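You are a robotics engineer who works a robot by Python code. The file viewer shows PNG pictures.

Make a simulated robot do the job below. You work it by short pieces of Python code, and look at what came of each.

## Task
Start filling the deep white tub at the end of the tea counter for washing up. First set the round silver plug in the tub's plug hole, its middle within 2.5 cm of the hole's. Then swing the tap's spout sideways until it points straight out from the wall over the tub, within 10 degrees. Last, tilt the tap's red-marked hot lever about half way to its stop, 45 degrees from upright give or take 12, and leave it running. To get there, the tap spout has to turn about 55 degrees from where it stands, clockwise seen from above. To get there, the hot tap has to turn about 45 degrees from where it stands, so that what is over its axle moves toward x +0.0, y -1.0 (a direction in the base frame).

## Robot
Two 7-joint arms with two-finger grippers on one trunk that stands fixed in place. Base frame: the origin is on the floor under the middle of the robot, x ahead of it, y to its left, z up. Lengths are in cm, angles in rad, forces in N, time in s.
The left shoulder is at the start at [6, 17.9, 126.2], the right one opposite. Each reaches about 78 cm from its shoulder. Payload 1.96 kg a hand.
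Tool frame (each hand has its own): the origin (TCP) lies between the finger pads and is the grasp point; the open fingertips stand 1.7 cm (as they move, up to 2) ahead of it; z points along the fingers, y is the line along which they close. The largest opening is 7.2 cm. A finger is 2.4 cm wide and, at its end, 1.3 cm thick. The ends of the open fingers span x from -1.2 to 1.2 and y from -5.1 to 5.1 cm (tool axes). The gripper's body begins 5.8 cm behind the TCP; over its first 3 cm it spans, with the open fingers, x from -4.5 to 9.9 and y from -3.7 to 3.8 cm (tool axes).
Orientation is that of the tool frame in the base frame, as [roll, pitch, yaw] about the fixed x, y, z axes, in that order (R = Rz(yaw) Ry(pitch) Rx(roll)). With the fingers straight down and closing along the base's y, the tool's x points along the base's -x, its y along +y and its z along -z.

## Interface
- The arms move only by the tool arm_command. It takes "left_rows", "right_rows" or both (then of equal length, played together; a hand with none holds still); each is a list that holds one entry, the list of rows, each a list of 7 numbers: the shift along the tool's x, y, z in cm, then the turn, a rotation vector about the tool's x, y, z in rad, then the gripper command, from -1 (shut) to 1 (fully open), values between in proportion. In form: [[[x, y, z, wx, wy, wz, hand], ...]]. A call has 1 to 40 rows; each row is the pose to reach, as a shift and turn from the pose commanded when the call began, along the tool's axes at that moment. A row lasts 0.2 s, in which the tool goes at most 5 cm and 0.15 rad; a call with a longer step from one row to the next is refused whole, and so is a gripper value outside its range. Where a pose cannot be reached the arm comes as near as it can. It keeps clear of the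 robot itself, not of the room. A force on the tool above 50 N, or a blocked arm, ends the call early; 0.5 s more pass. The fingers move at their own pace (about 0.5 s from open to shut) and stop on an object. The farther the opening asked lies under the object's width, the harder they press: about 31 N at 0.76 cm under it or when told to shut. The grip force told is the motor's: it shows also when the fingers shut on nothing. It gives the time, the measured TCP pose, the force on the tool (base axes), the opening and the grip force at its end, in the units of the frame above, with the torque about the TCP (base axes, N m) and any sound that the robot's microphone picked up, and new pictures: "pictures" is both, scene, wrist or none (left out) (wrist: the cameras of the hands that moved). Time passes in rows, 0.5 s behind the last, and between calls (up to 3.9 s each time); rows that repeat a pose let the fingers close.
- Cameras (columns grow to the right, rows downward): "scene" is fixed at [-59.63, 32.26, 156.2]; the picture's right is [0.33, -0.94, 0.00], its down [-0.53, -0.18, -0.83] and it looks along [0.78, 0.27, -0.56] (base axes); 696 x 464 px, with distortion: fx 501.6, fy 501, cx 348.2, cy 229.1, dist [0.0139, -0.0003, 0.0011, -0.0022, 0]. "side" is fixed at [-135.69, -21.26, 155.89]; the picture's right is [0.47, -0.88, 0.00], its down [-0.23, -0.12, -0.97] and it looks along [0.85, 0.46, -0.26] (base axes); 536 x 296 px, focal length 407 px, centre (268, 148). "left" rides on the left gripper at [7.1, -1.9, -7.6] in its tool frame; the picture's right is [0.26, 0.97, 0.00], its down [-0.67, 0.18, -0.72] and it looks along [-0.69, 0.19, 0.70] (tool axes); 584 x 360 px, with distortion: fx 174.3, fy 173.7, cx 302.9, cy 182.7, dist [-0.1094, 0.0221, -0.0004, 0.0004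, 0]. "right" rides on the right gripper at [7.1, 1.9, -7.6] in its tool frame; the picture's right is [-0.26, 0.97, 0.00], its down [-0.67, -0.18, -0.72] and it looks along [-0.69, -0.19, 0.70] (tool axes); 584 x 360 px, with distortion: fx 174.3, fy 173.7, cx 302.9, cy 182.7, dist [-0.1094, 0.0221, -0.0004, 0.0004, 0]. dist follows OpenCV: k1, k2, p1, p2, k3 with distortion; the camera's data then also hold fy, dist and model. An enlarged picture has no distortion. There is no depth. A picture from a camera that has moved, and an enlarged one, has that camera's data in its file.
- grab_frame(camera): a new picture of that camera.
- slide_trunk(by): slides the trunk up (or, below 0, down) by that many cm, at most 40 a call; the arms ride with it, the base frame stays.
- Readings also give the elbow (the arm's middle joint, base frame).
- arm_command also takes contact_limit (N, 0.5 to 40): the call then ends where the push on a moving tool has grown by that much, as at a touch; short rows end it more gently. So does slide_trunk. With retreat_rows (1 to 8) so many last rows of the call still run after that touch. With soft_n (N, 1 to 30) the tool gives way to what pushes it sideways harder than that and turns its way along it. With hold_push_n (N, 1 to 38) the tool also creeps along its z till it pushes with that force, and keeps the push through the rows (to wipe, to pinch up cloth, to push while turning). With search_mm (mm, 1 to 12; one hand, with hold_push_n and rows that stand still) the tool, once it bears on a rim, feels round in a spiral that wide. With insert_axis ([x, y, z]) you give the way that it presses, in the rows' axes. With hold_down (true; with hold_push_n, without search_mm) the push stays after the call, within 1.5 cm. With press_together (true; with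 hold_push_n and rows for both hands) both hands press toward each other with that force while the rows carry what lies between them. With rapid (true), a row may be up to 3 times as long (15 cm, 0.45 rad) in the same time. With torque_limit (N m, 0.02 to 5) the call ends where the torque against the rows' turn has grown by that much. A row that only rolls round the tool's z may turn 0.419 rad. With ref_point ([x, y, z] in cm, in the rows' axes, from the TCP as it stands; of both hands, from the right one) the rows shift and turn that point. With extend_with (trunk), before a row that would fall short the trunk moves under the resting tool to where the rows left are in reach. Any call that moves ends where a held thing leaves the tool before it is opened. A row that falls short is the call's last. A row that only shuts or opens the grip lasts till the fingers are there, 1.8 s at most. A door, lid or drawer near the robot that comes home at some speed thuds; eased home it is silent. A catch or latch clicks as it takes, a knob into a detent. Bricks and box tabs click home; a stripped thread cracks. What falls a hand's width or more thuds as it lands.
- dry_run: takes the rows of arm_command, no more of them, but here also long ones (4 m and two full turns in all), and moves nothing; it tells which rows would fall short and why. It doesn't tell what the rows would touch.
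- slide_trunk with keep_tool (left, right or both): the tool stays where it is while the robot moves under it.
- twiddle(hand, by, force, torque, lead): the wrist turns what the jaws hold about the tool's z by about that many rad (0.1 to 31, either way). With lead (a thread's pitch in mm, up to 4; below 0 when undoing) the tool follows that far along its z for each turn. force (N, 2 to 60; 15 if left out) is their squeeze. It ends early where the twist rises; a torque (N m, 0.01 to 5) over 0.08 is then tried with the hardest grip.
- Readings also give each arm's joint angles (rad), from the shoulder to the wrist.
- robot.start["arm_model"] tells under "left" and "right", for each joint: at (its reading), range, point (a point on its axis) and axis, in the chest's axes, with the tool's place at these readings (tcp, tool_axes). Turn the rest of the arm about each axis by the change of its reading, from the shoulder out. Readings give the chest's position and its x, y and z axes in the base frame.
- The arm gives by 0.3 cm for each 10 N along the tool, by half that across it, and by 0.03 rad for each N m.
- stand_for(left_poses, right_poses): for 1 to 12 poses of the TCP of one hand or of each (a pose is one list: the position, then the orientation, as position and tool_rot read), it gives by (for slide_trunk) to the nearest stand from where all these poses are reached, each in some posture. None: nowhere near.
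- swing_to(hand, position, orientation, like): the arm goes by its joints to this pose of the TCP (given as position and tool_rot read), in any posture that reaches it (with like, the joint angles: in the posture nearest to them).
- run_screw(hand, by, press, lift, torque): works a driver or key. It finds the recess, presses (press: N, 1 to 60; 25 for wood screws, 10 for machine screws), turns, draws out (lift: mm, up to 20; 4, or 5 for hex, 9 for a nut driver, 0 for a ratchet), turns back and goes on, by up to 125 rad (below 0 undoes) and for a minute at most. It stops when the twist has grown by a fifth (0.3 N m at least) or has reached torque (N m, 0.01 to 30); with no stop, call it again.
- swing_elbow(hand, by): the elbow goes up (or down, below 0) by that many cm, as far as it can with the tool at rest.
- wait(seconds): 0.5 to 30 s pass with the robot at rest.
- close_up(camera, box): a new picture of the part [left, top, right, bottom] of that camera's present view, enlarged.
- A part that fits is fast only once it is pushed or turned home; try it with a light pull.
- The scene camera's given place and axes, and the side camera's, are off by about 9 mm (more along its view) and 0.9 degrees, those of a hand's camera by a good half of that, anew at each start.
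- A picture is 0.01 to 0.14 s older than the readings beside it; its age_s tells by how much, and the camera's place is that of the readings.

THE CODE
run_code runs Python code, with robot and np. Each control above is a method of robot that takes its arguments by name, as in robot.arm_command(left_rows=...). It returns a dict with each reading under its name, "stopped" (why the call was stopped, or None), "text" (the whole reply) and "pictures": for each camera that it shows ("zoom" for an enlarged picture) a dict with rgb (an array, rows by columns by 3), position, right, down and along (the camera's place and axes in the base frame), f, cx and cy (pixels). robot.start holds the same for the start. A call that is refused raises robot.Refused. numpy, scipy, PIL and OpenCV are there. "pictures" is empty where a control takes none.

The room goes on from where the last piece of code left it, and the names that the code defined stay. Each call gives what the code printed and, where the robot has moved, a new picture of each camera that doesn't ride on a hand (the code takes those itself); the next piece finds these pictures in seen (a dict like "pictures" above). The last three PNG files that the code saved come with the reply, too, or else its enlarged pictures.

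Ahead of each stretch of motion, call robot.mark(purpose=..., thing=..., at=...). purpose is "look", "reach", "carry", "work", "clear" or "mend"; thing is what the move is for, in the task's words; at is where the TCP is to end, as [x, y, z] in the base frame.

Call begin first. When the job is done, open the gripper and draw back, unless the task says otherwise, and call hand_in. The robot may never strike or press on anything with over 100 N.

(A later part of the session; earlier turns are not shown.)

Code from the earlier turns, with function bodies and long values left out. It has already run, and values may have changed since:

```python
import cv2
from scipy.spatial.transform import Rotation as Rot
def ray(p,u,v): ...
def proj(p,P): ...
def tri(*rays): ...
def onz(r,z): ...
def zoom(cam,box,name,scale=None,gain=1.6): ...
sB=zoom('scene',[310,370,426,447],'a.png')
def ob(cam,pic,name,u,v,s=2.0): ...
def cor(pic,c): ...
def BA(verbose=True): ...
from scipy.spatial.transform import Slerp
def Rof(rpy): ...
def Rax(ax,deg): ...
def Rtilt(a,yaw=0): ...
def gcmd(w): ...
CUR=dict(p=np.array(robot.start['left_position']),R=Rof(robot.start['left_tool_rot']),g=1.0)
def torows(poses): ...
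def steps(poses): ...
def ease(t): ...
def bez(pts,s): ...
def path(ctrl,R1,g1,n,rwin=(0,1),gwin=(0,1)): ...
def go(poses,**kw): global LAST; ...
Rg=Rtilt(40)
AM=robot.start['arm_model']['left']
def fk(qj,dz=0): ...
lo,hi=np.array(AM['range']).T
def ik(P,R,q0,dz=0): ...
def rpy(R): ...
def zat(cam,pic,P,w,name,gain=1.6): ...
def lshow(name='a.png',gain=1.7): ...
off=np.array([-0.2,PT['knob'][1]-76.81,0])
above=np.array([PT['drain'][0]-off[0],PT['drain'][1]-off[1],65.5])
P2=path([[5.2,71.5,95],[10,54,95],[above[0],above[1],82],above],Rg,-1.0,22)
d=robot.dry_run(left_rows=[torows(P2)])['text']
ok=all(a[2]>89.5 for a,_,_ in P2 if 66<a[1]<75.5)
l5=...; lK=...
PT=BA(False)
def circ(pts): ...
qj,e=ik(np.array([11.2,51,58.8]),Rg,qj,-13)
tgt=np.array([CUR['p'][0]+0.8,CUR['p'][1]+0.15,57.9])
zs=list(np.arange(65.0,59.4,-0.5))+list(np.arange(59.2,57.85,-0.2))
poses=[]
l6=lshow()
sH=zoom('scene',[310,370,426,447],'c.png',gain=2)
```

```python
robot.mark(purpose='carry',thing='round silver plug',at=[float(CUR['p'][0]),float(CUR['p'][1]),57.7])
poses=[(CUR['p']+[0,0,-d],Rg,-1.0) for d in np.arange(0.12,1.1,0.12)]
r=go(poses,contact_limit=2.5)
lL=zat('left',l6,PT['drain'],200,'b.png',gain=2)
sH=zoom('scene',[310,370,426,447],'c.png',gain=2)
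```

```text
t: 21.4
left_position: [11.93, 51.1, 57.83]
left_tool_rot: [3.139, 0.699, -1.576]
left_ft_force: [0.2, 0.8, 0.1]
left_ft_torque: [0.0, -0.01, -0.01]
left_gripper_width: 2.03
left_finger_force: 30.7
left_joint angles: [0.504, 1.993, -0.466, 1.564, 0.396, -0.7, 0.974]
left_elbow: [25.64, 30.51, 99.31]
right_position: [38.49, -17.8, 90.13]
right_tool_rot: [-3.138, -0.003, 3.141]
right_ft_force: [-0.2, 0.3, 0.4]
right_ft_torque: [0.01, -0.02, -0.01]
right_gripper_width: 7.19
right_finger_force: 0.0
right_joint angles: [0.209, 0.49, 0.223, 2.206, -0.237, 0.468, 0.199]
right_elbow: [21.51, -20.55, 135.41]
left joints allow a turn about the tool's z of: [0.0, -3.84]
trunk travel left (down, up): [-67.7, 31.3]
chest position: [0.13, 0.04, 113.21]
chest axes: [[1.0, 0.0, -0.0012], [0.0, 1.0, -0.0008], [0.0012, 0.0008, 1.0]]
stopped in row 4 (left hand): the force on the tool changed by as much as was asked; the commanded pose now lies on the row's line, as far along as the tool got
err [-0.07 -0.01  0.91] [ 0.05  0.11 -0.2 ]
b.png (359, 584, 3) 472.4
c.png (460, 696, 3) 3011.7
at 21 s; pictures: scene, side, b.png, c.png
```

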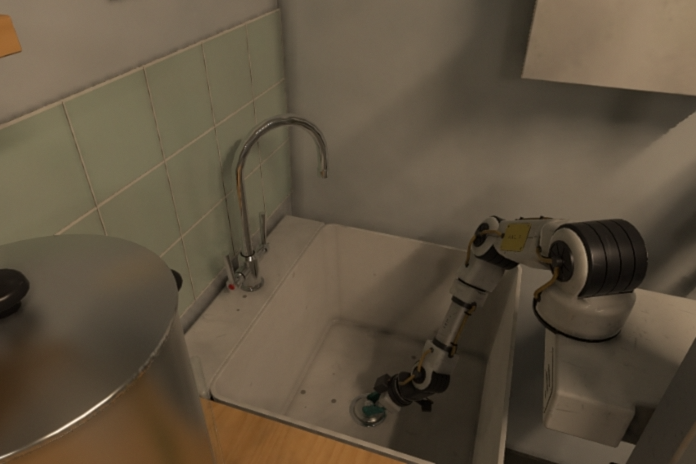

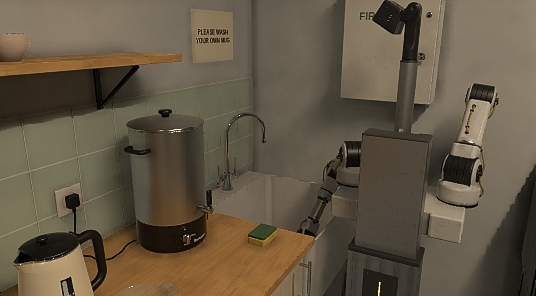

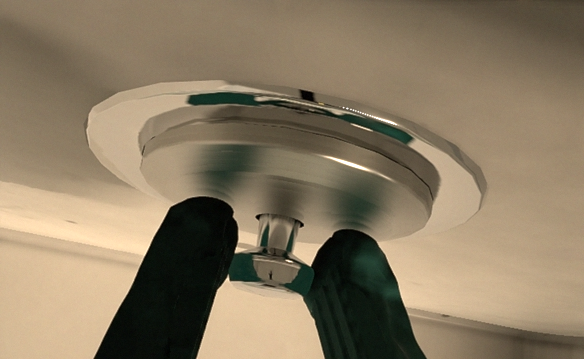

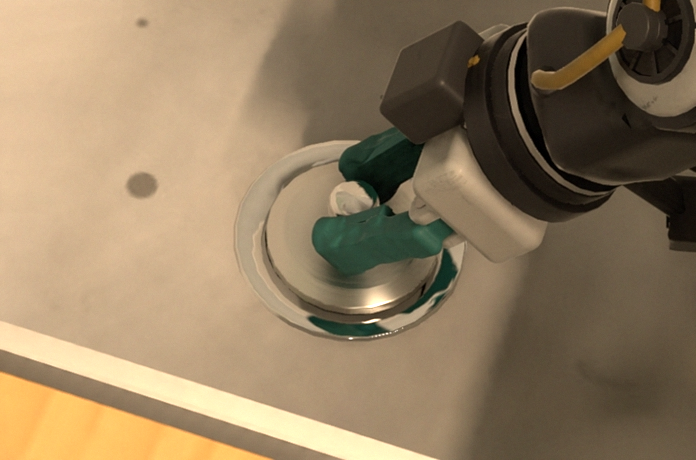

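```python
sI=zoom('scene',[490,0,696,137],'a.png',gain=1.5)
dI=zoom('side',[320,40,470,125],'b.png',gain=1.5)
sJ=zoom('scene',[220,105,350,192],'c.png',gain=1.7)
```

```text
a.png (460, 696, 3) 1683.3
b.png (296, 536, 3) 1416.0
c.png (460, 696, 3) 2645.5
at 21 s; pictures: a.png, b.png, c.png
```

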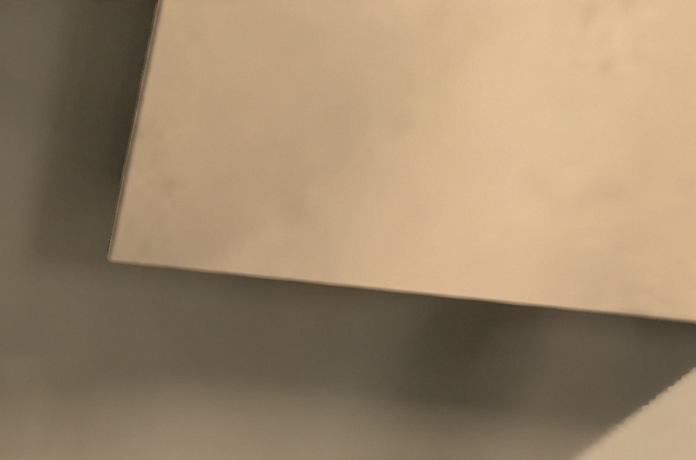

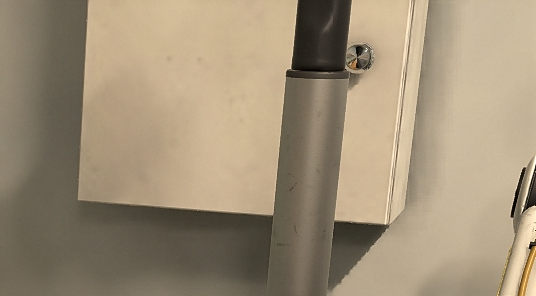

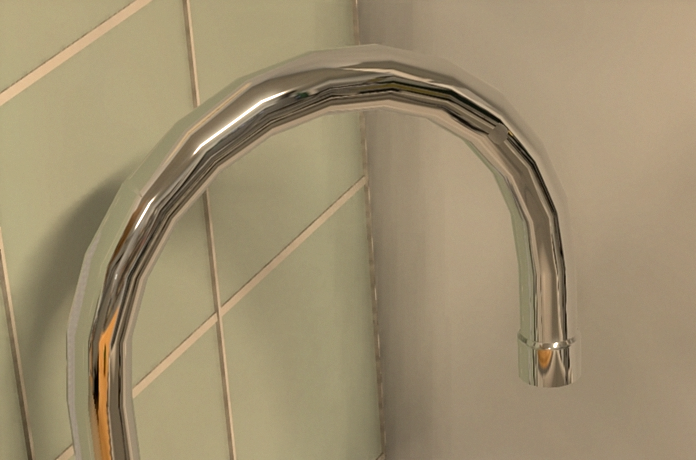

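```python
print('cab',tri(ray(cor(sI,'scene'),109,261),ray(cor(dI,'side'),79,200)))
for n in('tip','collar','ltop','ctop','red'):print(n,PT[n].round(2))
AX=np.array([(PT['ltop'][0]+PT['ctop'][0])/2,PT['red'][1]-.05,0]);print(AX)
u=PT['tip']-AX;u[2]=0;rad=np.linalg.norm(u);u/=rad;nrm=np.cross(u,[0,0,1]);print(rad,np.degrees(np.arctan2(u[0],-u[1])))
for uv in [(549,370),(548,330),(546,270),(540,215),(500,135),(350,78),(180,170),(100,330),(106,450)]:
    o,dd=ray(cor(sJ,'scene'),*uv);P=o+dd*((AX-o)@nrm)/(dd@nrm);print(uv,round((P-AX)@u,2),P[2].round(2))
def sim(poses,q0=None,every=3):
    qj=np.array(LAST['left_joint angles'] if q0 is None else q0)
    for i,(a,b,_) in enumerate(poses):
        qj,e=ik(a,b,qj,-13);pts=fk(qj,-13)[2]
        if i%every==every-1 or i==len(poses)-1: print(np.round(a,0),qj.round(2),round(e,2),'elbow',pts[3].round(0),'wrist',pts[5].round(0))
    return qj
for tilt,yaw,zg in((65,25,110),(65,5,110),(50,10,111)):
    print(tilt,yaw)
    Rs=Rtilt(tilt,yaw);G=np.array([PT['tip'][0],PT['tip'][1],zg]);preS=G-Rs[:,2]*7
    P3=path([CUR['p']+[0,-2,10],[14,60,100],preS],Rs,gcmd(5),24,rwin=(.3,1))
    arc=[(AX+Rax([0,0,1],-a)@(G-AX),Rax([0,0,1],-a)@Rs,0) for a in np.linspace(0,54,12)]
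    sim(P3+arc)
```

```text
cab (array([ 30.04,  32.73, 130.26]), [0.13, 0.13])
tip [ 26.96  68.42 106.36]
collar [11.56 79.16 94.37]
ltop [ 4.29 79.27 99.51]
ctop [19.2  79.25 99.65]
red [ 4.39 79.21 91.09]
[11.74328548 79.16474243  0.        ]
18.627481894562305 54.75921182224331
(549, 370) 18.84 106.75
(548, 330) 18.83 108.53
(546, 270) 18.81 111.16
(540, 215) 18.6 113.54
(500, 135) 16.92 117.23
(350, 78) 10.77 120.87
(180, 170) 3.91 119.07
(100, 330) 0.24 113.94
(106, 450) -0.12 109.23
65 25
[12. 51. 59.] [ 0.49  1.95 -0.46  1.63  0.37 -0.71  0.99] 0.0 elbow [ 26.  31. 100.] wrist [12. 39. 74.]
[12. 51. 64.] [ 0.47  1.79 -0.48  1.83  0.28 -0.76  1.03] 0.0 elbow [ 28.  31. 104.] wrist [12. 39. 78.]
[13. 52. 73.] [ 0.44  1.5  -0.56  2.1   0.14 -0.76  1.07] 0.0 elbow [ 30.  31. 112.] wrist [13. 40. 87.]
[15. 55. 84.] [ 0.31  1.13 -0.74  2.3   0.06 -0.56  1.04] 0.0 elbow [ 30.  28. 122.] wrist [16. 42. 98.]
[19. 58. 96.] [ 0.01  0.9  -1.07  2.28  0.09 -0.17  0.99] 0.0 elbow [ 28.  21. 129.] wrist [ 22.  44. 108.]
[ 23.  61. 106.] [-0.19  0.96 -1.34  2.07  0.12  0.2   1.04] 0.0 elbow [ 29.  17. 128.] wrist [ 28.  46. 116.]
[ 28.  62. 111.] [-0.21  1.07 -1.44  1.83  0.12  0.47  1.13] 0.0 elbow [ 30.  16. 126.] wrist [ 34.  47. 120.]
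[ 30.  63. 113.] [-0.19  1.12 -1.46  1.72  0.12  0.58  1.18] 0.0 elbow [ 31.  17. 125.] wrist [ 37.  47. 121.]
[ 25.  66. 110.] [-0.08  1.01 -1.36  1.9   0.09  0.18  1.05] 0.0 elbow [ 29.  19. 127.] wrist [ 29.  50. 118.]
[ 21.  63. 110.] [-0.14  0.72 -1.4   2.22 -0.11 -0.23  0.89] 0.0 elbow [ 25.  19. 133.] wrist [ 21.  46. 118.]
[ 17.  61. 110.] [-0.05  0.41 -1.47  2.39 -0.48 -0.54  0.77] 0.0 elbow [ 17.  21. 138.] wrist [ 13.  45. 118.]
[ 12.  61. 110.] [ 0.33  0.31 -1.38  2.38 -1.01 -0.86  0.85] 0.0 elbow [ 13.  24. 139.] wrist [  4.  46. 118.]
65 5
[12. 51. 59.] [ 0.49  1.95 -0.46  1.63  0.37 -0.71  0.99] 0.0 elbow [ 26.  31. 100.] wrist [12. 39. 74.]
[12. 51. 64.] [ 0.47  1.79 -0.48  1.83  0.28 -0.76  1.03] 0.0 elbow [ 28.  31. 104.] wrist [12. 39. 78.]
[13. 52. 73.] [ 0.44  1.51 -0.56  2.1   0.13 -0.77  1.07] 0.0 elbow [ 30.  31. 112.] wrist [13. 40. 87.]
[15. 55. 84.] [ 0.34  1.14 -0.75  2.32 -0.02 -0.65  1.05] 0.0 elbow [ 29.  29. 122.] wrist [15. 42. 98.]
[18. 58. 96.] [ 0.1   0.81 -1.04  2.36 -0.08 -0.38  0.96] 0.0 elbow [ 26.  23. 131.] wrist [ 18.  44. 108.]
[ 22.  61. 106.] [-0.16  0.74 -1.32  2.24 -0.06 -0.12  0.93] 0.0 elbow [ 25.  18. 133.] wrist [ 23.  45. 116.]
[ 26.  62. 111.] [-0.27  0.8  -1.43  2.1  -0.03  0.03  0.95] 0.0 elbow [ 26.  16. 132.] wrist [ 27.  45. 120.]
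[ 28.  62. 113.] [-0.29  0.84 -1.46  2.04 -0.01  0.09  0.97] 0.0 elbow [ 27.  15. 131.] wrist [ 29.  45. 121.]
[ 25.  66. 110.] [ 0.01  0.71 -1.24  2.06 -0.15 -0.23  0.88] 0.0 elbow [ 24.  21. 133.] wrist [ 23.  49. 118.]
[ 21.  63. 110.] [ 0.1   0.42 -1.25  2.27 -0.51 -0.52  0.78] 0.0 elbow [ 18.  22. 137.] wrist [ 15.  47. 118.]
[ 17.  61. 110.] [ 0.35  0.32 -1.25  2.33 -1.   -0.83  0.86] 0.0 elbow [ 14.  24. 138.] wrist [  7.  47. 118.]
[ 12.  61. 110.] [ 0.71  0.46 -1.18  2.21 -1.31 -1.27  0.89] 0.0 elbow [ 14.  29. 137.] wrist [ -1.  49. 118.]
50 10
[12. 51. 59.] [ 0.49  1.95 -0.46  1.63  0.37 -0.71  0.99] 0.0 elbow [ 26.  31. 100.] wrist [12. 39. 74.]
[12. 51. 64.] [ 0.47  1.79 -0.48  1.83  0.28 -0.76  1.03] 0.0 elbow [ 28.  31. 104.] wrist [12. 39. 78.]
[13. 52. 73.] [ 0.45  1.5  -0.56  2.11  0.11 -0.76  1.07] 0.0 elbow [ 30.  31. 112.] wrist [13. 40. 87.]
[15. 55. 85.] [ 0.38  1.07 -0.75  2.31 -0.1  -0.58  1.06] 0.0 elbow [ 28.  29. 124.] wrist [15. 43. 99.]
[18. 58. 97.] [ 0.19  0.66 -0.99  2.29 -0.22 -0.18  0.98] 0.0 elbow [ 23.  24. 133.] wrist [ 19.  45. 110.]
[ 22.  61. 107.] [-0.02  0.51 -1.19  2.09 -0.25  0.19  0.96] 0.0 elbow [ 20.  21. 136.] wrist [ 24.  48. 120.]
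[ 26.  63. 113.] [-0.07  0.5  -1.22  1.88 -0.24  0.42  0.97] 0.0 elbow [ 20.  20. 136.] wrist [ 28.  49. 126.]
[ 28.  63. 115.] [-0.06  0.52 -1.21  1.79 -0.23  0.5   0.98] 0.0 elbow [ 21.  20. 136.] wrist [ 30.  49. 128.]
[ 25.  66. 111.] [ 0.23  0.46 -0.99  1.89 -0.22  0.21  0.76] 0.0 elbow [ 19.  24. 136.] wrist [ 25.  52. 123.]
[ 21.  63. 111.] [ 0.66  0.14 -0.59  2.12 -0.3   0.04  0.4 ] 0.03 elbow [ 10.  23. 140.] wrist [ 18.  49. 123.]
[ 17.  61. 111.] [ 2.03  0.05  0.59  2.21  1.34  0.28 -1.61] 0.01 elbow [  6.  22. 140.] wrist [ 10.  49. 123.]
[ 12.  61. 111.] [ 2.16  0.1   0.48  2.15  1.19  0.64 -1.8 ] 0.0 elbow [  4.  24. 140.] wrist [  2.  50. 123.]
at 21 s; pictures: none, as the robot has not moved
```

```python
def fk2(qj,dz=-13):
    Rm=np.eye(3);t=np.zeros(3);pts=[];axs=[]
    for a,pt,q0,qq in zip(AXS,PTS,AM['at'],qj):
        pts.append(Rm@pt+t);axs.append(Rm@a)
        Ri=cv2.Rodrigues(a*(qq-q0))[0]
        t=t+Rm@(pt-Ri@pt);Rm=Rm@Ri
    c=np.array(robot.start['chest position'])+[0,0,dz]
    return Rm@AM['tcp']+t+c,Rm@np.array(AM['tool_axes']).T,np.array(pts)+c,np.array(axs)
AXS=[np.array(a)/np.linalg.norm(a) for a in AM['axis']];PTS=[np.array(a) for a in AM['point']]
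def ik2(P,R,qj,dz=-13):
    qj=np.array(qj,float)
    for _ in range(6):
        a,b,pts,axs=fk2(qj,dz)
        e=np.r_[(P-a)/100,cv2.Rodrigues(R@b.T)[0].ravel()*0.2]
        J=np.vstack([np.cross(axs,(a-pts)/100).T,axs.T*0.2])
        qj=np.clip(qj+J.T@np.linalg.solve(J@J.T+1e-5*np.eye(6),e),lo+.02,hi-.02)
    return qj,np.linalg.norm(e)*100
def dbox(P):
    P=np.atleast_2d(P);d=np.c_[30-P[:,0],P[:,1]-32.8,130.2-P[:,2]]
    return np.where(d.max(1)>0,np.linalg.norm(np.maximum(d,0),axis=1),d.max(1))
def clear(qj,dz=-13):
    a,b,pts,axs=fk2(qj,dz);ax=axs[3];e1=np.cross(ax,[0,0,1.]);e1/=np.linalg.norm(e1);e2=np.cross(ax,e1)
    th=np.linspace(0,2*np.pi,24,endpoint=False)
    cyl=np.vstack([pts[3]+h*ax+5.2*(np.outer(np.cos(th),e1)+np.outer(np.sin(th),e2)) for h in(-5,-2.5,0,2.5,5)])
    s=np.linspace(0,1,8)[:,None]
    return min(dbox(cyl).min(),dbox(pts[1]+(pts[3]-pts[1])*s).min()-6,dbox(pts[3]+(pts[5]-pts[3])*s).min()-5)
def sim2(poses,q0=None,dz=-13,show=0):
    qj=np.array(LAST['left_joint angles'] if q0 is None else q0);cl=[];Q=[qj];em=0
    for i,(a,b,_) in enumerate(poses):
        qj,e=ik2(a,b,qj,dz);cl.append(clear(qj,dz));Q.append(qj);em=max(em,e)
        if show and (i%show==show-1 or i==len(poses)-1):
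            pts=fk2(qj,dz)[2];print(np.round(a,0),qj.round(2),'cl',round(cl[-1],1),'elbow',pts[3].round(0),'wrist',pts[5].round(0))
    return np.array(cl),np.array(Q),em
cl,Q,em=sim2(P2,[1.086, 1.136, -0.707, 1.492, -1.246, -0.41, 1.745]);print('carry',cl.round(1),Q[-1].round(3))
TIP=np.array([27.0,68.4,0])
res=[]
for tilt in (40,50,60):
  for yaw in (-5,5,15):
    for c1,c2 in (([12,52,72],[12,64,100]),([8,56,75],[8,66,100]),([6,60,75],[10,68,95])):
        Rs=Rtilt(tilt,yaw);G=TIP+[0,0,111];preS=G-Rs[:,2]*6
        P3=path([c1,c2,preS],Rs,gcmd(5),24,rwin=(.4,1))
        app=[(preS+(G-preS)*s,Rs,0) for s in(.5,1)]
        arc=[(AX+Rax([0,0,1],-a)@(G-AX),Rax([0,0,1],-a)@Rs,0) for a in np.linspace(0,55,12)]
        cl,Q,em=sim2(P3+app+arc)
        print(tilt,yaw,c1,c2,'rise',cl[:17].min().round(1),'later',cl[17:].min().round(1),'maxdq',np.abs(np.diff(Q,axis=0)).max().round(2),'j2min',Q[:,1].min().round(2),'err',round(em,2))
```

```text
carry [12.  11.5 10.7  9.5  8.1  6.6  5.   3.6  2.   0.9  0.5  0.2  1.3  2.7
  5.3  8.2 10.9 13.3 15.4 16.9 17.9 18.1] [ 0.473  1.758 -0.497  1.9    0.239 -0.795  1.069]
40 -5 [12, 52, 72] [12, 64, 100] rise -0.5 later 8.6 maxdq 0.34 j2min 0.16 err 0.23
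40 -5 [8, 56, 75] [8, 66, 100] rise 0.0 later 9.6 maxdq 0.62 j2min 0.13 err 15.09
40 -5 [6, 60, 75] [10, 68, 95] rise 1.2 later 1.6 maxdq 2.32 j2min 0.15 err 64.97
40 5 [12, 52, 72] [12, 64, 100] rise -0.6 later 6.0 maxdq 0.38 j2min 0.08 err 0.0
40 5 [8, 56, 75] [8, 66, 100] rise 0.0 later 7.4 maxdq 0.4 j2min 0.1 err 0.17
40 5 [6, 60, 75] [10, 68, 95] rise 1.2 later 7.5 maxdq 0.4 j2min 0.11 err 0.21
40 15 [12, 52, 72] [12, 64, 100] rise -0.6 later 3.5 maxdq 0.4 j2min 0.05 err 0.0
40 15 [8, 56, 75] [8, 66, 100] rise -0.1 later 5.1 maxdq 0.44 j2min 0.05 err 0.0
40 15 [6, 60, 75] [10, 68, 95] rise 1.1 later 5.3 maxdq 0.44 j2min 0.05 err 0.0
50 -5 [12, 52, 72] [12, 64, 100] rise -0.6 later 5.9 maxdq 1.79 j2min 0.2 err 66.05
50 -5 [8, 56, 75] [8, 66, 100] rise 0.3 later 7.0 maxdq 1.95 j2min 0.19 err 63.03
50 -5 [6, 60, 75] [10, 68, 95] rise -0.0 later 7.0 maxdq 1.95 j2min 0.19 err 63.02
50 5 [12, 52, 72] [12, 64, 100] rise -0.8 later 2.7 maxdq 2.02 j2min 0.12 err 50.42
50 5 [8, 56, 75] [8, 66, 100] rise 0.2 later 4.0 maxdq 1.8 j2min 0.12 err 44.57
50 5 [6, 60, 75] [10, 68, 95] rise -0.1 later 4.1 maxdq 1.8 j2min 0.12 err 44.39
50 15 [12, 52, 72] [12, 64, 100] rise -0.9 later -0.3 maxdq 4.81 j2min -0.08 err 68.42
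50 15 [8, 56, 75] [8, 66, 100] rise 0.1 later 1.2 maxdq 2.84 j2min 0.07 err 57.18
50 15 [6, 60, 75] [10, 68, 95] rise -0.2 later 1.3 maxdq 2.77 j2min 0.07 err 61.13
60 -5 [12, 52, 72] [12, 64, 100] rise -1.1 later 0.7 maxdq 0.2 j2min 0.19 err 0.0
60 -5 [8, 56, 75] [8, 66, 100] rise -0.6 later 0.6 maxdq 0.2 j2min 0.26 err 0.0
60 -5 [6, 60, 75] [10, 68, 95] rise -0.5 later 0.6 maxdq 0.2 j2min 0.25 err 0.0
60 5 [12, 52, 72] [12, 64, 100] rise -1.4 later -2.0 maxdq 0.2 j2min 0.15 err 0.0
60 5 [8, 56, 75] [8, 66, 100] rise -0.8 later -1.5 maxdq 0.17 j2min 0.23 err 0.0
60 5 [6, 60, 75] [10, 68, 95] rise -0.8 later -1.5 maxdq 0.17 j2min 0.23 err 0.0
60 15 [12, 52, 72] [12, 64, 100] rise -1.5 later -2.8 maxdq 0.22 j2min 0.11 err 0.0
60 15 [8, 56, 75] [8, 66, 100] rise -0.9 later -2.6 maxdq 0.18 j2min 0.21 err 0.0
60 15 [6, 60, 75] [10, 68, 95] rise -1.0 later -2.6 maxdq 0.18 j2min 0.21 err 0.0
at 21 s; pictures: none, as the robot has not moved
```

```python
import time
def ik2(P,R,qj,dz=-13):
    qj=np.array(qj,float)
    for _ in range(14):
        a,b,pts,axs=fk2(qj,dz)
        e=np.r_[(P-a)/100,cv2.Rodrigues(R@b.T)[0].ravel()*0.2]
        if np.linalg.norm(e)<5e-4:break
        J=np.vstack([np.cross(axs,(a-pts)/100).T,axs.T*0.2])
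        dq=J.T@np.linalg.solve(J@J.T+1e-4*np.eye(6),e);dq*=min(1,0.1/np.abs(dq).max())
        qj=np.clip(qj+dq,lo+.02,hi-.02)
    return qj,np.linalg.norm(e)*100
def rise(c1,c2,mt,my,tilt,yaw,zg,n=26,back=6):
    Rs=Rtilt(tilt,yaw);G=TIP+[0,0,zg];preS=G-Rs[:,2]*back;out=[]
    for i in range(1,n+1):
        s=ease(i/n)
        ty=bez([[40,0],[mt,my],[mt,my],[tilt,yaw]],s)
        out.append((bez([CUR['p'],CUR['p']+[0,-1,12],c1,c2,preS],s),Rtilt(*ty),gcmd(4.6)))
    return out,Rs,G,preS
t0=time.time()
for tilt,yaw,zg in((55,0,110.5),(50,0,110.5),(50,10,110.5),(45,5,110.5),(55,-10,110.5)):
  for c1,c2,mt,my in (([8,62,85],[8,66,105],25,0),([6,64,85],[6,66,112],25,-10),([10,64,85],[10,66,112],15,0),([4,64,88],[4,66,112],40,-10)):
    P3,Rs,G,preS=rise(c1,c2,mt,my,tilt,yaw,zg)
    app=[(preS+(G-preS)*s,Rs,0) for s in(.5,1)]
    arc=[(AX+Rax([0,0,1],-a)@(G-AX),Rax([0,0,1],-a)@Rs,0) for a in np.linspace(0,55,12)]
    cl,Q,em=sim2(P3+app+arc)
    print(tilt,yaw,c1,c2,mt,my,'rise',cl[:18].min().round(1),'later',cl[18:].min().round(1),'maxdq',np.abs(np.diff(Q,axis=0)).max().round(2),'j2min',Q[:,1].min().round(2),'err',round(em,2),Q[-1].round(1))
print(time.time()-t0)
```

```text
55 0 [8, 62, 85] [8, 66, 105] 25 0 rise 3.0 later 0.6 maxdq 0.82 j2min 0.17 err 67.79 [ 2.2  1.8  2.3  1.3 -2.8 -2.   2.7]
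55 0 [6, 64, 85] [6, 66, 112] 25 -10 rise 2.0 later -3.1 maxdq 0.83 j2min 0.16 err 67.74 [ 2.2  1.8  2.3  1.3 -2.8 -2.   2.7]
55 0 [10, 64, 85] [10, 66, 112] 15 0 rise 5.5 later 0.6 maxdq 0.82 j2min 0.2 err 67.86 [ 2.2  1.8  2.3  1.2 -2.8 -2.   2.7]
55 0 [4, 64, 88] [4, 66, 112] 40 -10 rise -0.5 later -3.7 maxdq 0.39 j2min 0.55 err 0.05 [ 0.6  0.6 -1.3  2.1 -1.5 -1.4  1. ]
50 0 [8, 62, 85] [8, 66, 105] 25 0 rise 3.4 later 1.4 maxdq 0.92 j2min 0.18 err 57.27 [ 2.2  2.1  2.2  2.3 -1.3  0.9  0. ]
50 0 [6, 64, 85] [6, 66, 112] 25 -10 rise 2.0 later -3.1 maxdq 0.32 j2min 0.14 err 0.05 [ 0.9  0.3 -1.   2.1 -1.8 -1.1  1.1]
50 0 [10, 64, 85] [10, 66, 112] 15 0 rise 5.6 later 1.4 maxdq 0.88 j2min 0.19 err 56.32 [ 2.2  2.1  2.3  2.3 -1.3  0.9  0. ]
50 0 [4, 64, 88] [4, 66, 112] 40 -10 rise -0.1 later -3.8 maxdq 0.28 j2min 0.42 err 0.04 [ 0.6  0.5 -1.3  2.1 -1.6 -1.2  1.1]
50 10 [8, 62, 85] [8, 66, 105] 25 0 rise 3.4 later 5.6 maxdq 0.39 j2min 0.05 err 0.05 [ 1.7  0.1 -0.1  2.1 -1.9 -0.7  1.3]
50 10 [6, 64, 85] [6, 66, 112] 25 -10 rise 2.0 later -3.6 maxdq 0.26 j2min 0.57 err 2.51 [ 0.4  1.2 -1.7  2.1 -1.1 -1.7  1.3]
50 10 [10, 64, 85] [10, 66, 112] 15 0 rise 5.6 later 6.5 maxdq 0.43 j2min 0.05 err 0.14 [ 2.   0.1  0.3  2.1 -1.9 -0.7  1.3]
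50 10 [4, 64, 88] [4, 66, 112] 40 -10 rise 0.2 later -3.7 maxdq 0.29 j2min 0.59 err 2.52 [ 0.4  1.2 -1.7  2.1 -1.1 -1.7  1.3]
45 5 [8, 62, 85] [8, 66, 105] 25 0 rise 3.3 later 0.3 maxdq 0.93 j2min 0.17 err 60.09 [ 2.2  1.9  2.3  2.2 -1.2  0.9  0.1]
45 5 [6, 64, 85] [6, 66, 112] 25 -10 rise 2.2 later -3.5 maxdq 0.27 j2min 0.59 err 0.69 [ 0.5  0.7 -1.5  2.1 -1.5 -1.4  1.2]
45 5 [10, 64, 85] [10, 66, 112] 15 0 rise 5.8 later 1.5 maxdq 1.14 j2min 0.2 err 61.6 [ 2.2  2.   2.2  2.3 -1.2  0.9  0.1]
45 5 [4, 64, 88] [4, 66, 112] 40 -10 rise 0.1 later -3.6 maxdq 0.25 j2min 0.65 err 0.64 [ 0.5  0.7 -1.5  2.1 -1.5 -1.4  1.2]
55 -10 [8, 62, 85] [8, 66, 105] 25 0 rise 2.9 later 1.6 maxdq 0.82 j2min 0.25 err 67.13 [ 2.2  1.5  1.8  1.4 -2.8 -1.6  2. ]
55 -10 [6, 64, 85] [6, 66, 112] 25 -10 rise 2.1 later 2.3 maxdq 0.6 j2min 0.31 err 0.05 [ 0.9  0.5 -1.1  2.  -1.7 -1.4  1. ]
55 -10 [10, 64, 85] [10, 66, 112] 15 0 rise 5.4 later 1.1 maxdq 0.88 j2min 0.17 err 67.49 [ 2.2  1.5  1.8  1.4 -2.8 -1.6  2. ]
55 -10 [4, 64, 88] [4, 66, 112] 40 -10 rise -0.4 later -2.6 maxdq 0.27 j2min 0.62 err 0.05 [ 0.7  0.7 -1.3  2.  -1.5 -1.6  1. ]
1.3073782920837402
at 21 s; pictures: none, as the robot has not moved
```

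```python
A0=54.8
def spout_pose(phi,rho,psi,ang=A0):
    # point on the bend, phi deg from its top toward the nozzle
    ph=np.radians(phi);P=np.array([0,-(9.4+9.4*np.sin(ph)),111.5+9.4*np.cos(ph)])
    R=Rtilt(phi)@Rax([1,0,0],rho)@Rax([0,1,0],psi)
    Z=Rax([0,0,1],ang);return AX+Z@P,Z@R
def seg(p0,R0,ctrl,R1,n,g=0):
    sl=Slerp([0,1],Rot.from_matrix([R0,R1]))
    return [(bez([p0]+list(ctrl),ease(i/n)),sl(ease(i/n)).as_matrix(),g) for i in range(1,n+1)]
mid=np.array([11,64,97.]);Rmid=Rtilt(20)
PA=seg(CUR['p'],Rg,[CUR['p']+[0,-1,12],[11,64,80],mid],Rmid,18)
clA,QA,em=sim2(PA,show=3)
for dz in(-13,0):
  for phi,rho,psi in((25,0,0),(40,0,0),(40,15,0),(40,-15,0),(50,15,0),(50,-15,0),(55,0,0),(55,-20,15),(55,20,15),(40,30,0),(40,-30,0)):
    G,Rs=spout_pose(phi,rho,psi);preS=G-Rs[:,2]*6;m=mid+[0,0,dz+13]
    PB=seg(m,Rmid,[[14,62,118],preS-Rs[:,2]*3,G],Rs,20)
    arc=[spout_pose(phi,rho,psi,a)+(0,) for a in np.linspace(A0,0,12)]
    cl,Q,em=sim2(PB+arc,QA[-1],dz)
    print(dz,phi,rho,psi,'cl',cl[:20].min().round(1),cl[20:].min().round(1),'maxdq',np.abs(np.diff(Q,axis=0)).max().round(2),'j2min',Q[:,1].min().round(2),'err',round(em,2),Q[19].round(1),Q[-1].round(1),Rs[:,2].round(2))
```

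```text
[12. 51. 60.] [ 0.51  1.89 -0.47  1.69  0.29 -0.71  1.02] cl 20.5 elbow [ 27.  31. 102.] wrist [12. 39. 75.]
[12. 53. 67.] [ 0.57  1.64 -0.53  1.9   0.02 -0.71  1.1 ] cl 15.4 elbow [ 28.  34. 108.] wrist [12. 42. 82.]
[11. 57. 76.] [ 0.72  1.28 -0.6   2.01 -0.42 -0.55  1.19] cl 7.7 elbow [ 25.  37. 118.] wrist [11. 48. 92.]
[11. 62. 85.] [ 1.1   0.83 -0.35  1.98 -1.12 -0.15  1.43] cl 9.8 elbow [ 15.  38. 129.] wrist [ 11.  54. 102.]
[11. 64. 93.] [ 1.91  0.66  0.54  1.91 -0.97  0.42  0.9 ] cl 21.3 elbow [  1.  36. 133.] wrist [ 11.  57. 111.]
[11. 64. 97.] [ 2.01  0.61  0.67  1.88 -0.84  0.54  0.76] cl 21.7 elbow [  0.  35. 134.] wrist [ 11.  58. 115.]
-13 25 0 0 cl 7.5 7.4 maxdq 0.18 j2min 0.23 err 21.88 [ 1.   0.8 -0.3  0.5 -0.2  0.9  1.3] [ 1.1  0.2 -0.4  1.5  0.1  0.9  0.1] [-0.35  0.24 -0.91]
-13 40 0 0 cl 2.4 2.1 maxdq 0.22 j2min 0.01 err 16.08 [ 0.7  0.8 -0.6  0.8 -0.3  0.9  1.4] [ 0.5  0.  -0.9  1.9 -0.2  0.6  0.3] [-0.53  0.37 -0.77]
-13 40 15 0 cl 4.3 3.7 maxdq 0.3 j2min 0.0 err 5.75 [ 0.7  0.6 -0.5  1.2 -0.4  0.9  1.5] [ 0.9  0.  -0.7  1.9  0.5  0.6 -0.4] [-0.36  0.57 -0.74]
-13 40 -15 0 cl 2.2 1.5 maxdq 0.23 j2min 0.15 err 30.68 [ 0.8  0.9 -0.5  0.3 -0.4  0.9  1.3] [ 0.2  0.2 -1.2  1.8 -0.5  0.7  0.6] [-0.66  0.15 -0.74]
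-13 50 15 0 cl 1.7 1.2 maxdq 0.31 j2min -0.29 err 4.72 [ 0.5  0.6 -0.7  1.3 -0.5  0.9  1.6] [ 0.1 -0.3 -1.3  2.1 -0.5  0.3  0.4] [-0.46  0.64 -0.62]
-13 50 -15 0 cl 0.9 -1.5 maxdq 0.27 j2min 0.27 err 27.93 [ 0.7  1.  -0.7  0.4 -0.3  0.9  1.4] [-0.3  0.3 -1.7  2.1 -0.6  0.4  0.9] [-0.75  0.22 -0.62]
-13 55 0 0 cl -0.4 -2.3 maxdq 0.4 j2min 0.15 err 12.06 [ 0.5  0.9 -0.8  0.9 -0.3  0.9  1.5] [-0.9  0.2 -2.4  2.2 -0.5  0.1  0.7] [-0.67  0.47 -0.57]
-13 55 -20 15 cl 1.7 0.5 maxdq 0.22 j2min 0.2 err 33.54 [ 0.7  1.  -0.5  0.3 -0.3  0.9  1.5] [ 0.   0.2 -1.3  1.9 -0.5  0.7  0.8] [-0.68  0.07 -0.73]
-13 55 20 15 cl 5.7 5.6 maxdq 0.35 j2min -0.03 err 3.15 [ 0.8  0.5 -0.2  1.3 -0.6  0.9  1.5] [ 1.1 -0.  -0.4  2.   0.7  0.6 -0.7] [-0.3   0.61 -0.73]
-13 40 30 0 cl 11.3 11.8 maxdq 0.5 j2min 0.02 err 0.05 [ 1.6  0.5  0.7  1.5 -1.1  0.9  1.9] [ 2.2  0.1  0.6  1.9  0.9  0.7 -0.8] [-0.17  0.73 -0.66]
-13 40 -30 0 cl 1.6 0.2 maxdq 0.27 j2min 0.41 err 38.49 [ 0.7  1.  -0.5  0.3 -0.4  0.9  1.3] [ 0.1  0.5 -1.3  1.8 -0.3  0.8  0.7] [-0.74 -0.09 -0.66]
0 25 0 0 cl 6.0 5.5 maxdq 0.17 j2min 0.34 err 9.05 [ 1.   0.9 -0.3  0.9 -0.2  0.9  1.4] [ 1.2  0.3 -0.2  1.8  0.   0.6  0.1] [-0.35  0.24 -0.91]
0 40 0 0 cl -0.1 -0.8 maxdq 0.28 j2min 0.22 err 6.1 [ 0.7  0.9 -0.6  1.1 -0.2  0.9  1.5] [ 1.1  0.2 -0.4  2.1 -0.3  0.1  0.4] [-0.53  0.37 -0.77]
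0 40 15 0 cl 9.2 8.5 maxdq 0.44 j2min 0.24 err 24.97 [ 1.1  0.7  0.2  1.4 -1.   0.9  2. ] [ 2.2  0.3  1.3  2.3 -0.6  0.1  0.4] [-0.36  0.57 -0.74]
0 40 -15 0 cl 1.4 -1.5 maxdq 0.25 j2min 0.42 err 20.61 [ 0.8  1.1 -0.6  0.6 -0.2  0.9  1.5] [ 0.4  0.4 -1.   2.  -0.5  0.3  0.8] [-0.66  0.15 -0.74]
0 50 15 0 cl 5.1 5.1 maxdq 0.55 j2min 0.23 err 22.05 [ 0.9  0.7 -0.1  1.4 -1.1  0.9  2.1] [ 2.2  0.3  1.3  2.4 -2.8  0.2  2.9] [-0.46  0.64 -0.62]
0 50 -15 0 cl -1.0 -4.5 maxdq 0.27 j2min 0.49 err 19.53 [ 0.7  1.2 -0.7  0.6 -0.2  0.9  1.6] [ 0.1  0.7 -1.3  2.2 -0.5 -0.   1.1] [-0.75  0.22 -0.62]
0 55 0 0 cl -4.2 -5.5 maxdq 0.22 j2min 0.44 err 5.02 [ 0.5  1.1 -0.9  1.1 -0.2  0.9  1.7] [ 0.1  0.7 -1.3  2.3 -0.6 -0.5  1.3] [-0.67  0.47 -0.57]
0 55 -20 15 cl 1.2 -2.2 maxdq 0.27 j2min 0.51 err 24.75 [ 0.8  1.2 -0.6  0.5 -0.2  0.9  1.6] [ 0.3  0.5 -1.   2.1 -0.5  0.3  1.1] [-0.68  0.07 -0.73]
0 55 20 15 cl 10.3 10.6 maxdq 0.33 j2min 0.25 err 0.04 [ 1.3  0.7  0.4  1.5 -1.2  0.9  2. ] [ 2.2  0.3  0.7  2.2 -2.  -0.2  1.8] [-0.3   0.61 -0.73]
0 40 30 0 cl 11.0 -1.6 maxdq 0.48 j2min 0.32 err 68.26 [ 1.4  0.6  0.4  1.7 -1.4  0.7  2.3] [ 2.2  0.9  2.4  2.5 -2.8 -0.2  2.6] [-0.17  0.73 -0.66]
0 40 -30 0 cl 1.8 -2.6 maxdq 0.23 j2min 0.53 err 33.61 [ 0.8  1.2 -0.5  0.3 -0.3  0.9  1.5] [ 0.3  0.7 -1.1  1.9 -0.4  0.5  0.9] [-0.74 -0.09 -0.66]
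at 21 s; pictures: none, as the robot has not moved
```

```python
def smin(qj,dz):
    a,b,pts,axs=fk2(qj,dz);J=np.vstack([np.cross(axs,(a-pts)/100).T,axs.T*0.2]);return np.linalg.svd(J)[1][-1]
out=[]
for mid,mt in (([11,62,86],25),([11,63,90],28),([12,62,86],20),([11,64,92],32)):
  mid=np.array(mid,float);Rmid=Rtilt(mt)
  PA=seg(CUR['p'],Rg,[CUR['p']+[0,-1,10],[mid[0],mid[1]-1,76],mid],Rmid,18)
  clA,QA,emA=sim2(PA)
  for dz in(-13,0,5):
    for tilt in (60,70,80):
      for yaw in(0,10,20):
        Rs=Rtilt(tilt,yaw);G=TIP+[0,0,110.5];preS=G-Rs[:,2]*6;m=mid+[0,0,dz+13]
        PB=seg(m,Rmid,[(m+preS)/2+[-2,0,3],preS],Rs,18)+seg(preS,Rs,[G],Rs,4)
        arc=[(AX+Rax([0,0,1],-a)@(G-AX),Rax([0,0,1],-a)@Rs,0) for a in np.linspace(0,55,15)]
        cl,Q,em=sim2(PB+arc,QA[-1],dz)
        sm=min(smin(x,dz) for x in Q)
        out.append((min(clA.min(),cl.min()),list(mid),mt,dz,tilt,yaw,clA.min().round(1),cl.min().round(1),np.abs(np.diff(Q,axis=0)).max().round(2),round(sm,3),round(em,2),Q[22].round(1),Q[-1].round(1)))
for o in out:
    if o[0]>3.5 and o[10]<0.3: print(np.array(o[1]),*o[2:])
```

```text
at 21 s; pictures: none, as the robot has not moved
```

```python
for o in sorted(out,key=lambda o:-o[0])[:30]: print(np.array(o[1]),*o[2:])
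```

```text
[12. 62. 86.] 20 -13 70 10 6.6 3.0 0.21 0.01 26.99 [ 0.8  0.5 -0.2  1.8 -1.8  0.7  2.3] [ 1.7 -0.1 -0.   2.5 -2.8  0.4  3. ]
[12. 62. 86.] 20 -13 60 20 6.6 2.9 0.34 0.016 15.69 [ 1.   0.5  0.   1.7 -1.4  0.8  1.9] [ 1.4 -0.  -0.2  2.4 -2.8  0.2  3. ]
[11. 63. 90.] 28 -13 60 20 4.6 1.9 0.35 0.008 15.6 [ 0.8  0.5 -0.2  1.7 -1.3  0.8  1.9] [ 1.  -0.1 -0.5  2.4 -2.8  0.2  3. ]
[12. 62. 86.] 20 -13 60 0 6.6 1.6 0.89 0.018 69.43 [ 1.   0.4  0.   1.8 -1.7  0.5  2. ] [ 2.2  1.6  1.8  1.5 -2.8 -1.4  2.1]
[11. 63. 90.] 28 -13 60 10 4.6 0.6 0.78 0.008 69.42 [ 0.7  0.5 -0.3  1.8 -1.4  0.5  1.9] [ 2.2  1.   2.5  2.5 -2.4 -0.3  2.4]
[12. 62. 86.] 20 -13 70 20 6.6 0.6 0.22 0.018 21.46 [ 0.7  0.6 -0.3  1.7 -1.5  0.8  2.2] [ 1.4 -0.1 -0.3  2.5 -2.8  0.5  3. ]
[12. 62. 86.] 20 0 60 20 6.6 0.6 0.23 0.014 15.39 [ 0.7  0.8 -0.2  1.7 -1.5  0.7  2.3] [ 2.2  0.7  0.9  2.4 -2.8  0.5  2.6]
[12. 62. 86.] 20 -13 60 10 6.6 0.6 1.03 0.022 70.32 [ 1.   0.5  0.1  1.8 -1.5  0.7  2. ] [ 2.2  1.9  2.5  2.3 -2.8 -1.8  3. ]
[12. 62. 86.] 20 -13 80 20 6.6 -0.5 0.33 0.005 25.31 [ 0.4  0.7 -0.6  1.7 -1.6  0.8  2.4] [ 1.6 -0.  -0.1  2.5 -2.8  0.8  3. ]
[11. 62. 86.] 25 -13 60 0 5.7 -0.6 0.14 0.015 0.05 [ 0.2  0.7 -1.1  1.9 -0.8  0.   1.5] [ 0.7  0.6 -1.3  2.1 -1.4 -1.4  1. ]
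[11. 62. 86.] 25 -13 60 20 5.7 -0.7 0.76 0.015 14.88 [ 0.4  0.6 -0.7  1.7 -1.   0.6  1.8] [ 0.1 -0.3 -1.5  2.4 -2.8  0.2  2.8]
[11. 64. 92.] 32 -13 60 0 3.9 -0.8 0.14 0.016 0.04 [ 0.2  0.7 -1.1  1.9 -0.8  0.   1.5] [ 0.7  0.6 -1.3  2.1 -1.4 -1.4  1. ]
[11. 64. 92.] 32 -13 60 20 3.9 -0.9 0.76 0.016 14.66 [ 0.4  0.6 -0.7  1.7 -1.   0.6  1.8] [ 0.  -0.3 -1.5  2.4 -2.8  0.2  2.8]
[11. 64. 92.] 32 -13 60 10 3.9 -2.8 0.2 0.016 0.04 [ 0.3  0.6 -0.9  1.8 -0.9  0.3  1.7] [ 0.5  0.7 -1.5  2.2 -1.2 -1.4  1.1]
[11. 62. 86.] 25 -13 60 10 5.7 -2.8 0.2 0.015 0.04 [ 0.3  0.6 -0.9  1.8 -0.9  0.3  1.7] [ 0.5  0.7 -1.5  2.2 -1.2 -1.4  1.1]
[11. 63. 90.] 28 -13 80 10 4.6 -3.5 0.17 0.008 0.04 [-0.1  1.4 -1.5  1.9 -0.1 -0.   1.5] [ 0.5  1.3 -1.5  2.3 -0.4 -2.   1.3]
[11. 64. 92.] 32 -13 80 10 3.9 -3.5 0.15 0.016 0.04 [-0.1  1.4 -1.4  1.9 -0.1 -0.   1.5] [ 0.5  1.3 -1.5  2.3 -0.5 -2.   1.2]
[11. 63. 90.] 28 -13 60 0 4.6 -3.5 0.33 0.008 0.05 [ 0.2  0.6 -1.   1.9 -1.3  0.1  2. ] [ 0.6  0.8 -1.4  2.1 -1.3 -1.6  1. ]
[12. 62. 86.] 20 -13 80 10 6.6 -3.5 0.43 0.012 1.02 [-0.1  1.4 -1.5  1.9 -0.4 -0.   1.8] [ 0.5  1.5 -1.6  2.3 -0.3 -2.   1.4]
[11. 62. 86.] 25 -13 80 10 5.7 -3.6 0.16 0.016 0.04 [-0.1  1.4 -1.4  1.9 -0.1 -0.   1.5] [ 0.5  1.3 -1.5  2.3 -0.5 -1.9  1.2]
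[11. 62. 86.] 25 -13 80 20 5.7 -3.6 0.16 0.016 0.04 [-0.   1.3 -1.4  1.7 -0.3  0.3  1.7] [ 0.4  1.4 -1.6  2.4 -0.3 -1.8  1.4]
[11. 63. 90.] 28 -13 70 20 4.6 -3.6 0.18 0.008 0.05 [ 0.1  0.9 -1.1  1.7 -0.8  0.4  1.9] [ 0.4  1.3 -1.6  2.4 -0.6 -1.7  1.3]
[12. 62. 86.] 20 -13 80 0 6.6 -3.6 0.38 0.01 0.7 [-0.1  1.3 -1.4  2.  -0.1 -0.3  1.4] [ 0.7  1.1 -1.4  2.2 -0.7 -2.   1. ]
[12. 62. 86.] 20 -13 70 0 6.6 -3.7 0.39 0.008 0.05 [-0.   1.1 -1.4  1.9 -0.5 -0.2  1.6] [ 0.6  1.  -1.4  2.2 -1.  -1.8  1. ]
[11. 64. 92.] 32 -13 80 20 3.9 -3.7 0.16 0.016 0.05 [-0.   1.3 -1.4  1.7 -0.3  0.3  1.7] [ 0.4  1.4 -1.6  2.4 -0.3 -1.8  1.4]
[11. 63. 90.] 28 -13 70 10 4.6 -3.7 0.17 0.008 0.05 [-0.   1.  -1.3  1.8 -0.5  0.1  1.7] [ 0.5  1.  -1.5  2.3 -0.9 -1.7  1.1]
[11. 63. 90.] 28 -13 70 0 4.6 -3.7 0.15 0.008 0.04 [-0.   1.  -1.3  1.9 -0.4 -0.2  1.4] [ 0.7  0.8 -1.4  2.2 -1.1 -1.7  0.9]
[11. 63. 90.] 28 -13 80 20 4.6 -3.7 0.17 0.008 0.05 [-0.   1.3 -1.4  1.7 -0.4  0.3  1.8] [ 0.4  1.5 -1.6  2.4 -0.2 -1.8  1.5]
[11. 63. 90.] 28 -13 80 0 4.6 -3.7 0.16 0.008 0.3 [-0.1  1.3 -1.4  2.   0.  -0.3  1.3] [ 0.7  1.1 -1.4  2.2 -0.8 -2.   1. ]
[11. 64. 92.] 32 -13 70 10 3.9 -3.7 0.15 0.016 0.04 [-0.   1.  -1.3  1.8 -0.4  0.1  1.5] [ 0.5  0.9 -1.5  2.3 -0.9 -1.6  1. ]
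at 21 s; pictures: none, as the robot has not moved
```

```python
def spout_pts(ang):
    P=[[0,0,z] for z in np.arange(94,111.6,1.5)]+[[0,-(9.4-9.4*np.cos(t)),111.5+9.4*np.sin(t)] for t in np.linspace(0,np.pi,24)]+[[0,-18.8,z] for z in (110,108.5,107.3)]
    return AX+np.array(P)@Rax([0,0,1],ang).T
def spheres(qj,dz=-13):
    a,b,pts,axs=fk2(qj,dz);S=[]
    for s in np.linspace(0.3,1,5):S.append((*(pts[1]+(pts[3]-pts[1])*s),6.2))
    w=pts[5];d5=axs[4]
    for s in np.linspace(0,26,12):S.append((*(w+d5*s),4.8))
    for z,rr in((-15,4.8),(-11,4.5),(-8,4.3)):S.append((*(a+b@[0,0,z]),rr))
    S.append((*(a+b@[-4,0,-9]),2.6));S.append((*(a+b@[8.3,-2.2,-8.8]),2.3));S.append((*(a+b@[5.5,-1.2,-9.5]),1.5))
    return np.array(S)
def dtub(S):
    d=[]
    for x,y,z,rr in S:
        h=max(0,z-85.8);tp=max(0,85.8-z)*0.09
        ins=[(y-25-tp) if x<41 else 99,39.5-tp-x if y>24 else np.hypot(39.5-x,24-y),73-tp-y,x+15-tp if y>24 else 99]
        if y<24: ins[0]=24-y
        d.append(min([np.hypot(max(i,0),h) for i in ins]+[47-x])-rr)
    return min(d)
def dsp(S,ang):
    P=spout_pts(ang);return (np.linalg.norm(S[:,None,:3]-P[None],axis=2)-S[:,3:4]).min()-1.3
def report(Q,angs,dz=-13):
    S=[spheres(x,dz) for x in Q];angs=np.broadcast_to(angs,len(Q))
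    return dict(cab=round(float(min(clear(x,dz) for x in Q)),1),tub=round(float(min(dtub(s) for s in S)),1),sp=round(float(min(dsp(s,a) for s,a in zip(S,angs))),1),dq=round(float(np.abs(np.diff(Q,axis=0)).max()),2),sm=round(float(min(smin(x,dz) for x in Q)),3),lim=round(float(np.minimum(Q-lo,hi-Q).min()),2))
def rise2(c1,c2,tilt,yaw,zg,w,n=28,back=6):
    Rs=Rtilt(tilt,yaw);G=TIP+[0,0,zg];preS=G-Rs[:,2]*back;out=[]
    for i in range(1,n+1):
        s=ease(i/n);k=ease(np.clip((i/n-w[0])/(w[1]-w[0]),0,1))
        out.append((bez([CUR['p'],CUR['p']+[0,-1,12],c1,c2,preS],s),Rtilt(40+(tilt-40)*k,yaw*k),gcmd(5)))
    return out,Rs,G,preS
for tilt in(80,90):
 for yaw in(20,30):
  for c1,c2 in(([16,60,78],[24,62,95]),([20,62,75],[28,63,92])):
   for w in((.15,.65),(.15,.85)):
    P3,Rs,G,preS=rise2(c1,c2,tilt,yaw,110,w)
    app=seg(preS,Rs,[G],Rs,4);an=np.linspace(0,55,15)
    arc=[(AX+Rax([0,0,1],-a)@(G-AX),Rax([0,0,1],-a)@Rs,0) for a in an]
    cl,Q,em=sim2(P3+app+arc)
    print(tilt,yaw,c1,w,report(Q[:33],A0),report(Q[33:],A0-an),round(em,2),Q[-1].round(1))
```

```text
80 20 [16, 60, 78] (0.15, 0.65) {'cab': -3.7, 'tub': 5.2, 'sp': 2.2, 'dq': 0.16, 'sm': 0.047, 'lim': 0.59} {'cab': -3.6, 'tub': 8.9, 'sp': 2.2, 'dq': 0.3, 'sm': 0.035, 'lim': 0.1} 0.05 [ 0.7  0.5 -1.1  2.4 -0.8 -1.3  0.7]
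80 20 [16, 60, 78] (0.15, 0.85) {'cab': 8.5, 'tub': 5.2, 'sp': 2.2, 'dq': 0.22, 'sm': 0.023, 'lim': 0.44} {'cab': -3.6, 'tub': 6.5, 'sp': 2.2, 'dq': 0.3, 'sm': 0.026, 'lim': 0.1} 0.04 [ 0.6  0.5 -1.2  2.4 -0.8 -1.4  0.7]
80 20 [20, 62, 75] (0.15, 0.65) {'cab': -3.6, 'tub': 5.2, 'sp': 2.2, 'dq': 0.19, 'sm': 0.044, 'lim': 0.69} {'cab': -3.3, 'tub': 8.9, 'sp': 2.2, 'dq': 0.28, 'sm': 0.038, 'lim': 0.1} 0.05 [ 0.7  0.4 -1.1  2.4 -0.8 -1.3  0.7]
80 20 [20, 62, 75] (0.15, 0.85) {'cab': 11.4, 'tub': 5.2, 'sp': 2.2, 'dq': 0.23, 'sm': 0.014, 'lim': 0.43} {'cab': -3.5, 'tub': 6.5, 'sp': 2.2, 'dq': 0.32, 'sm': 0.022, 'lim': 0.1} 0.05 [ 0.6  0.5 -1.2  2.4 -0.8 -1.4  0.7]
80 30 [16, 60, 78] (0.15, 0.65) {'cab': -3.2, 'tub': 3.0, 'sp': 2.2, 'dq': 0.25, 'sm': 0.04, 'lim': 0.64} {'cab': -2.6, 'tub': 5.9, 'sp': 2.2, 'dq': 0.24, 'sm': 0.046, 'lim': 0.07} 0.04 [ 0.6  0.4 -1.1  2.5 -0.6 -1.1  0.6]
80 30 [16, 60, 78] (0.15, 0.85) {'cab': 10.0, 'tub': 3.0, 'sp': 2.2, 'dq': 0.29, 'sm': 0.022, 'lim': 0.17} {'cab': -3.8, 'tub': 5.9, 'sp': 2.2, 'dq': 0.28, 'sm': 0.033, 'lim': 0.06} 0.05 [ 0.4  0.5 -1.2  2.5 -0.6 -1.2  0.7]
80 30 [20, 62, 75] (0.15, 0.65) {'cab': -3.1, 'tub': 3.0, 'sp': 2.2, 'dq': 0.27, 'sm': 0.038, 'lim': 0.71} {'cab': -2.3, 'tub': 5.9, 'sp': 2.2, 'dq': 0.23, 'sm': 0.048, 'lim': 0.07} 0.05 [ 0.6  0.4 -1.1  2.5 -0.6 -1.1  0.5]
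80 30 [20, 62, 75] (0.15, 0.85) {'cab': 12.5, 'tub': 3.0, 'sp': 2.2, 'dq': 0.32, 'sm': 0.019, 'lim': 0.17} {'cab': -3.7, 'tub': 5.9, 'sp': 2.2, 'dq': 0.28, 'sm': 0.032, 'lim': 0.06} 0.05 [ 0.5  0.5 -1.2  2.5 -0.6 -1.2  0.7]
90 20 [16, 60, 78] (0.15, 0.65) {'cab': -3.5, 'tub': 5.0, 'sp': 2.3, 'dq': 0.17, 'sm': 0.059, 'lim': 0.64} {'cab': -3.5, 'tub': 8.8, 'sp': 2.3, 'dq': 0.21, 'sm': 0.053, 'lim': 0.09} 0.05 [ 0.6  0.8 -1.2  2.4 -0.5 -1.7  0.8]
90 20 [16, 60, 78] (0.15, 0.85) {'cab': -1.9, 'tub': 5.2, 'sp': 2.3, 'dq': 0.21, 'sm': 0.034, 'lim': 0.52} {'cab': -3.6, 'tub': 8.1, 'sp': 2.3, 'dq': 0.31, 'sm': 0.033, 'lim': 0.09} 0.05 [ 0.6  0.9 -1.3  2.4 -0.4 -1.8  0.9]
90 20 [20, 62, 75] (0.15, 0.65) {'cab': -3.6, 'tub': 4.5, 'sp': 2.3, 'dq': 0.19, 'sm': 0.055, 'lim': 0.69} {'cab': -3.5, 'tub': 8.8, 'sp': 2.3, 'dq': 0.2, 'sm': 0.054, 'lim': 0.09} 0.05 [ 0.6  0.8 -1.2  2.4 -0.5 -1.7  0.8]
90 20 [20, 62, 75] (0.15, 0.85) {'cab': -1.9, 'tub': 5.2, 'sp': 2.3, 'dq': 0.21, 'sm': 0.032, 'lim': 0.64} {'cab': -3.6, 'tub': 8.3, 'sp': 2.3, 'dq': 0.29, 'sm': 0.036, 'lim': 0.09} 0.04 [ 0.6  0.9 -1.2  2.4 -0.4 -1.7  0.9]
90 30 [16, 60, 78] (0.15, 0.65) {'cab': -2.9, 'tub': 2.8, 'sp': 2.3, 'dq': 0.22, 'sm': 0.052, 'lim': 0.67} {'cab': -3.4, 'tub': 5.8, 'sp': 2.3, 'dq': 0.19, 'sm': 0.059, 'lim': 0.06} 0.05 [ 0.5  0.7 -1.2  2.5 -0.3 -1.5  0.7]
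90 30 [16, 60, 78] (0.15, 0.85) {'cab': -1.9, 'tub': 2.8, 'sp': 2.3, 'dq': 0.31, 'sm': 0.031, 'lim': 0.55} {'cab': -3.6, 'tub': 5.8, 'sp': 2.3, 'dq': 0.28, 'sm': 0.04, 'lim': 0.06} 0.05 [ 0.4  0.9 -1.3  2.5 -0.3 -1.6  0.9]
90 30 [20, 62, 75] (0.15, 0.65) {'cab': -3.0, 'tub': 1.7, 'sp': 2.3, 'dq': 0.24, 'sm': 0.049, 'lim': 0.71} {'cab': -3.3, 'tub': 5.8, 'sp': 2.3, 'dq': 0.19, 'sm': 0.061, 'lim': 0.06} 0.05 [ 0.5  0.7 -1.2  2.5 -0.4 -1.5  0.7]
90 30 [20, 62, 75] (0.15, 0.85) {'cab': -1.8, 'tub': 2.8, 'sp': 2.3, 'dq': 0.33, 'sm': 0.029, 'lim': 0.66} {'cab': -3.7, 'tub': 5.8, 'sp': 2.3, 'dq': 0.26, 'sm': 0.043, 'lim': 0.06} 0.05 [ 0.4  0.8 -1.2  2.5 -0.3 -1.5  0.8]
at 21 s; pictures: none, as the robot has not moved
```

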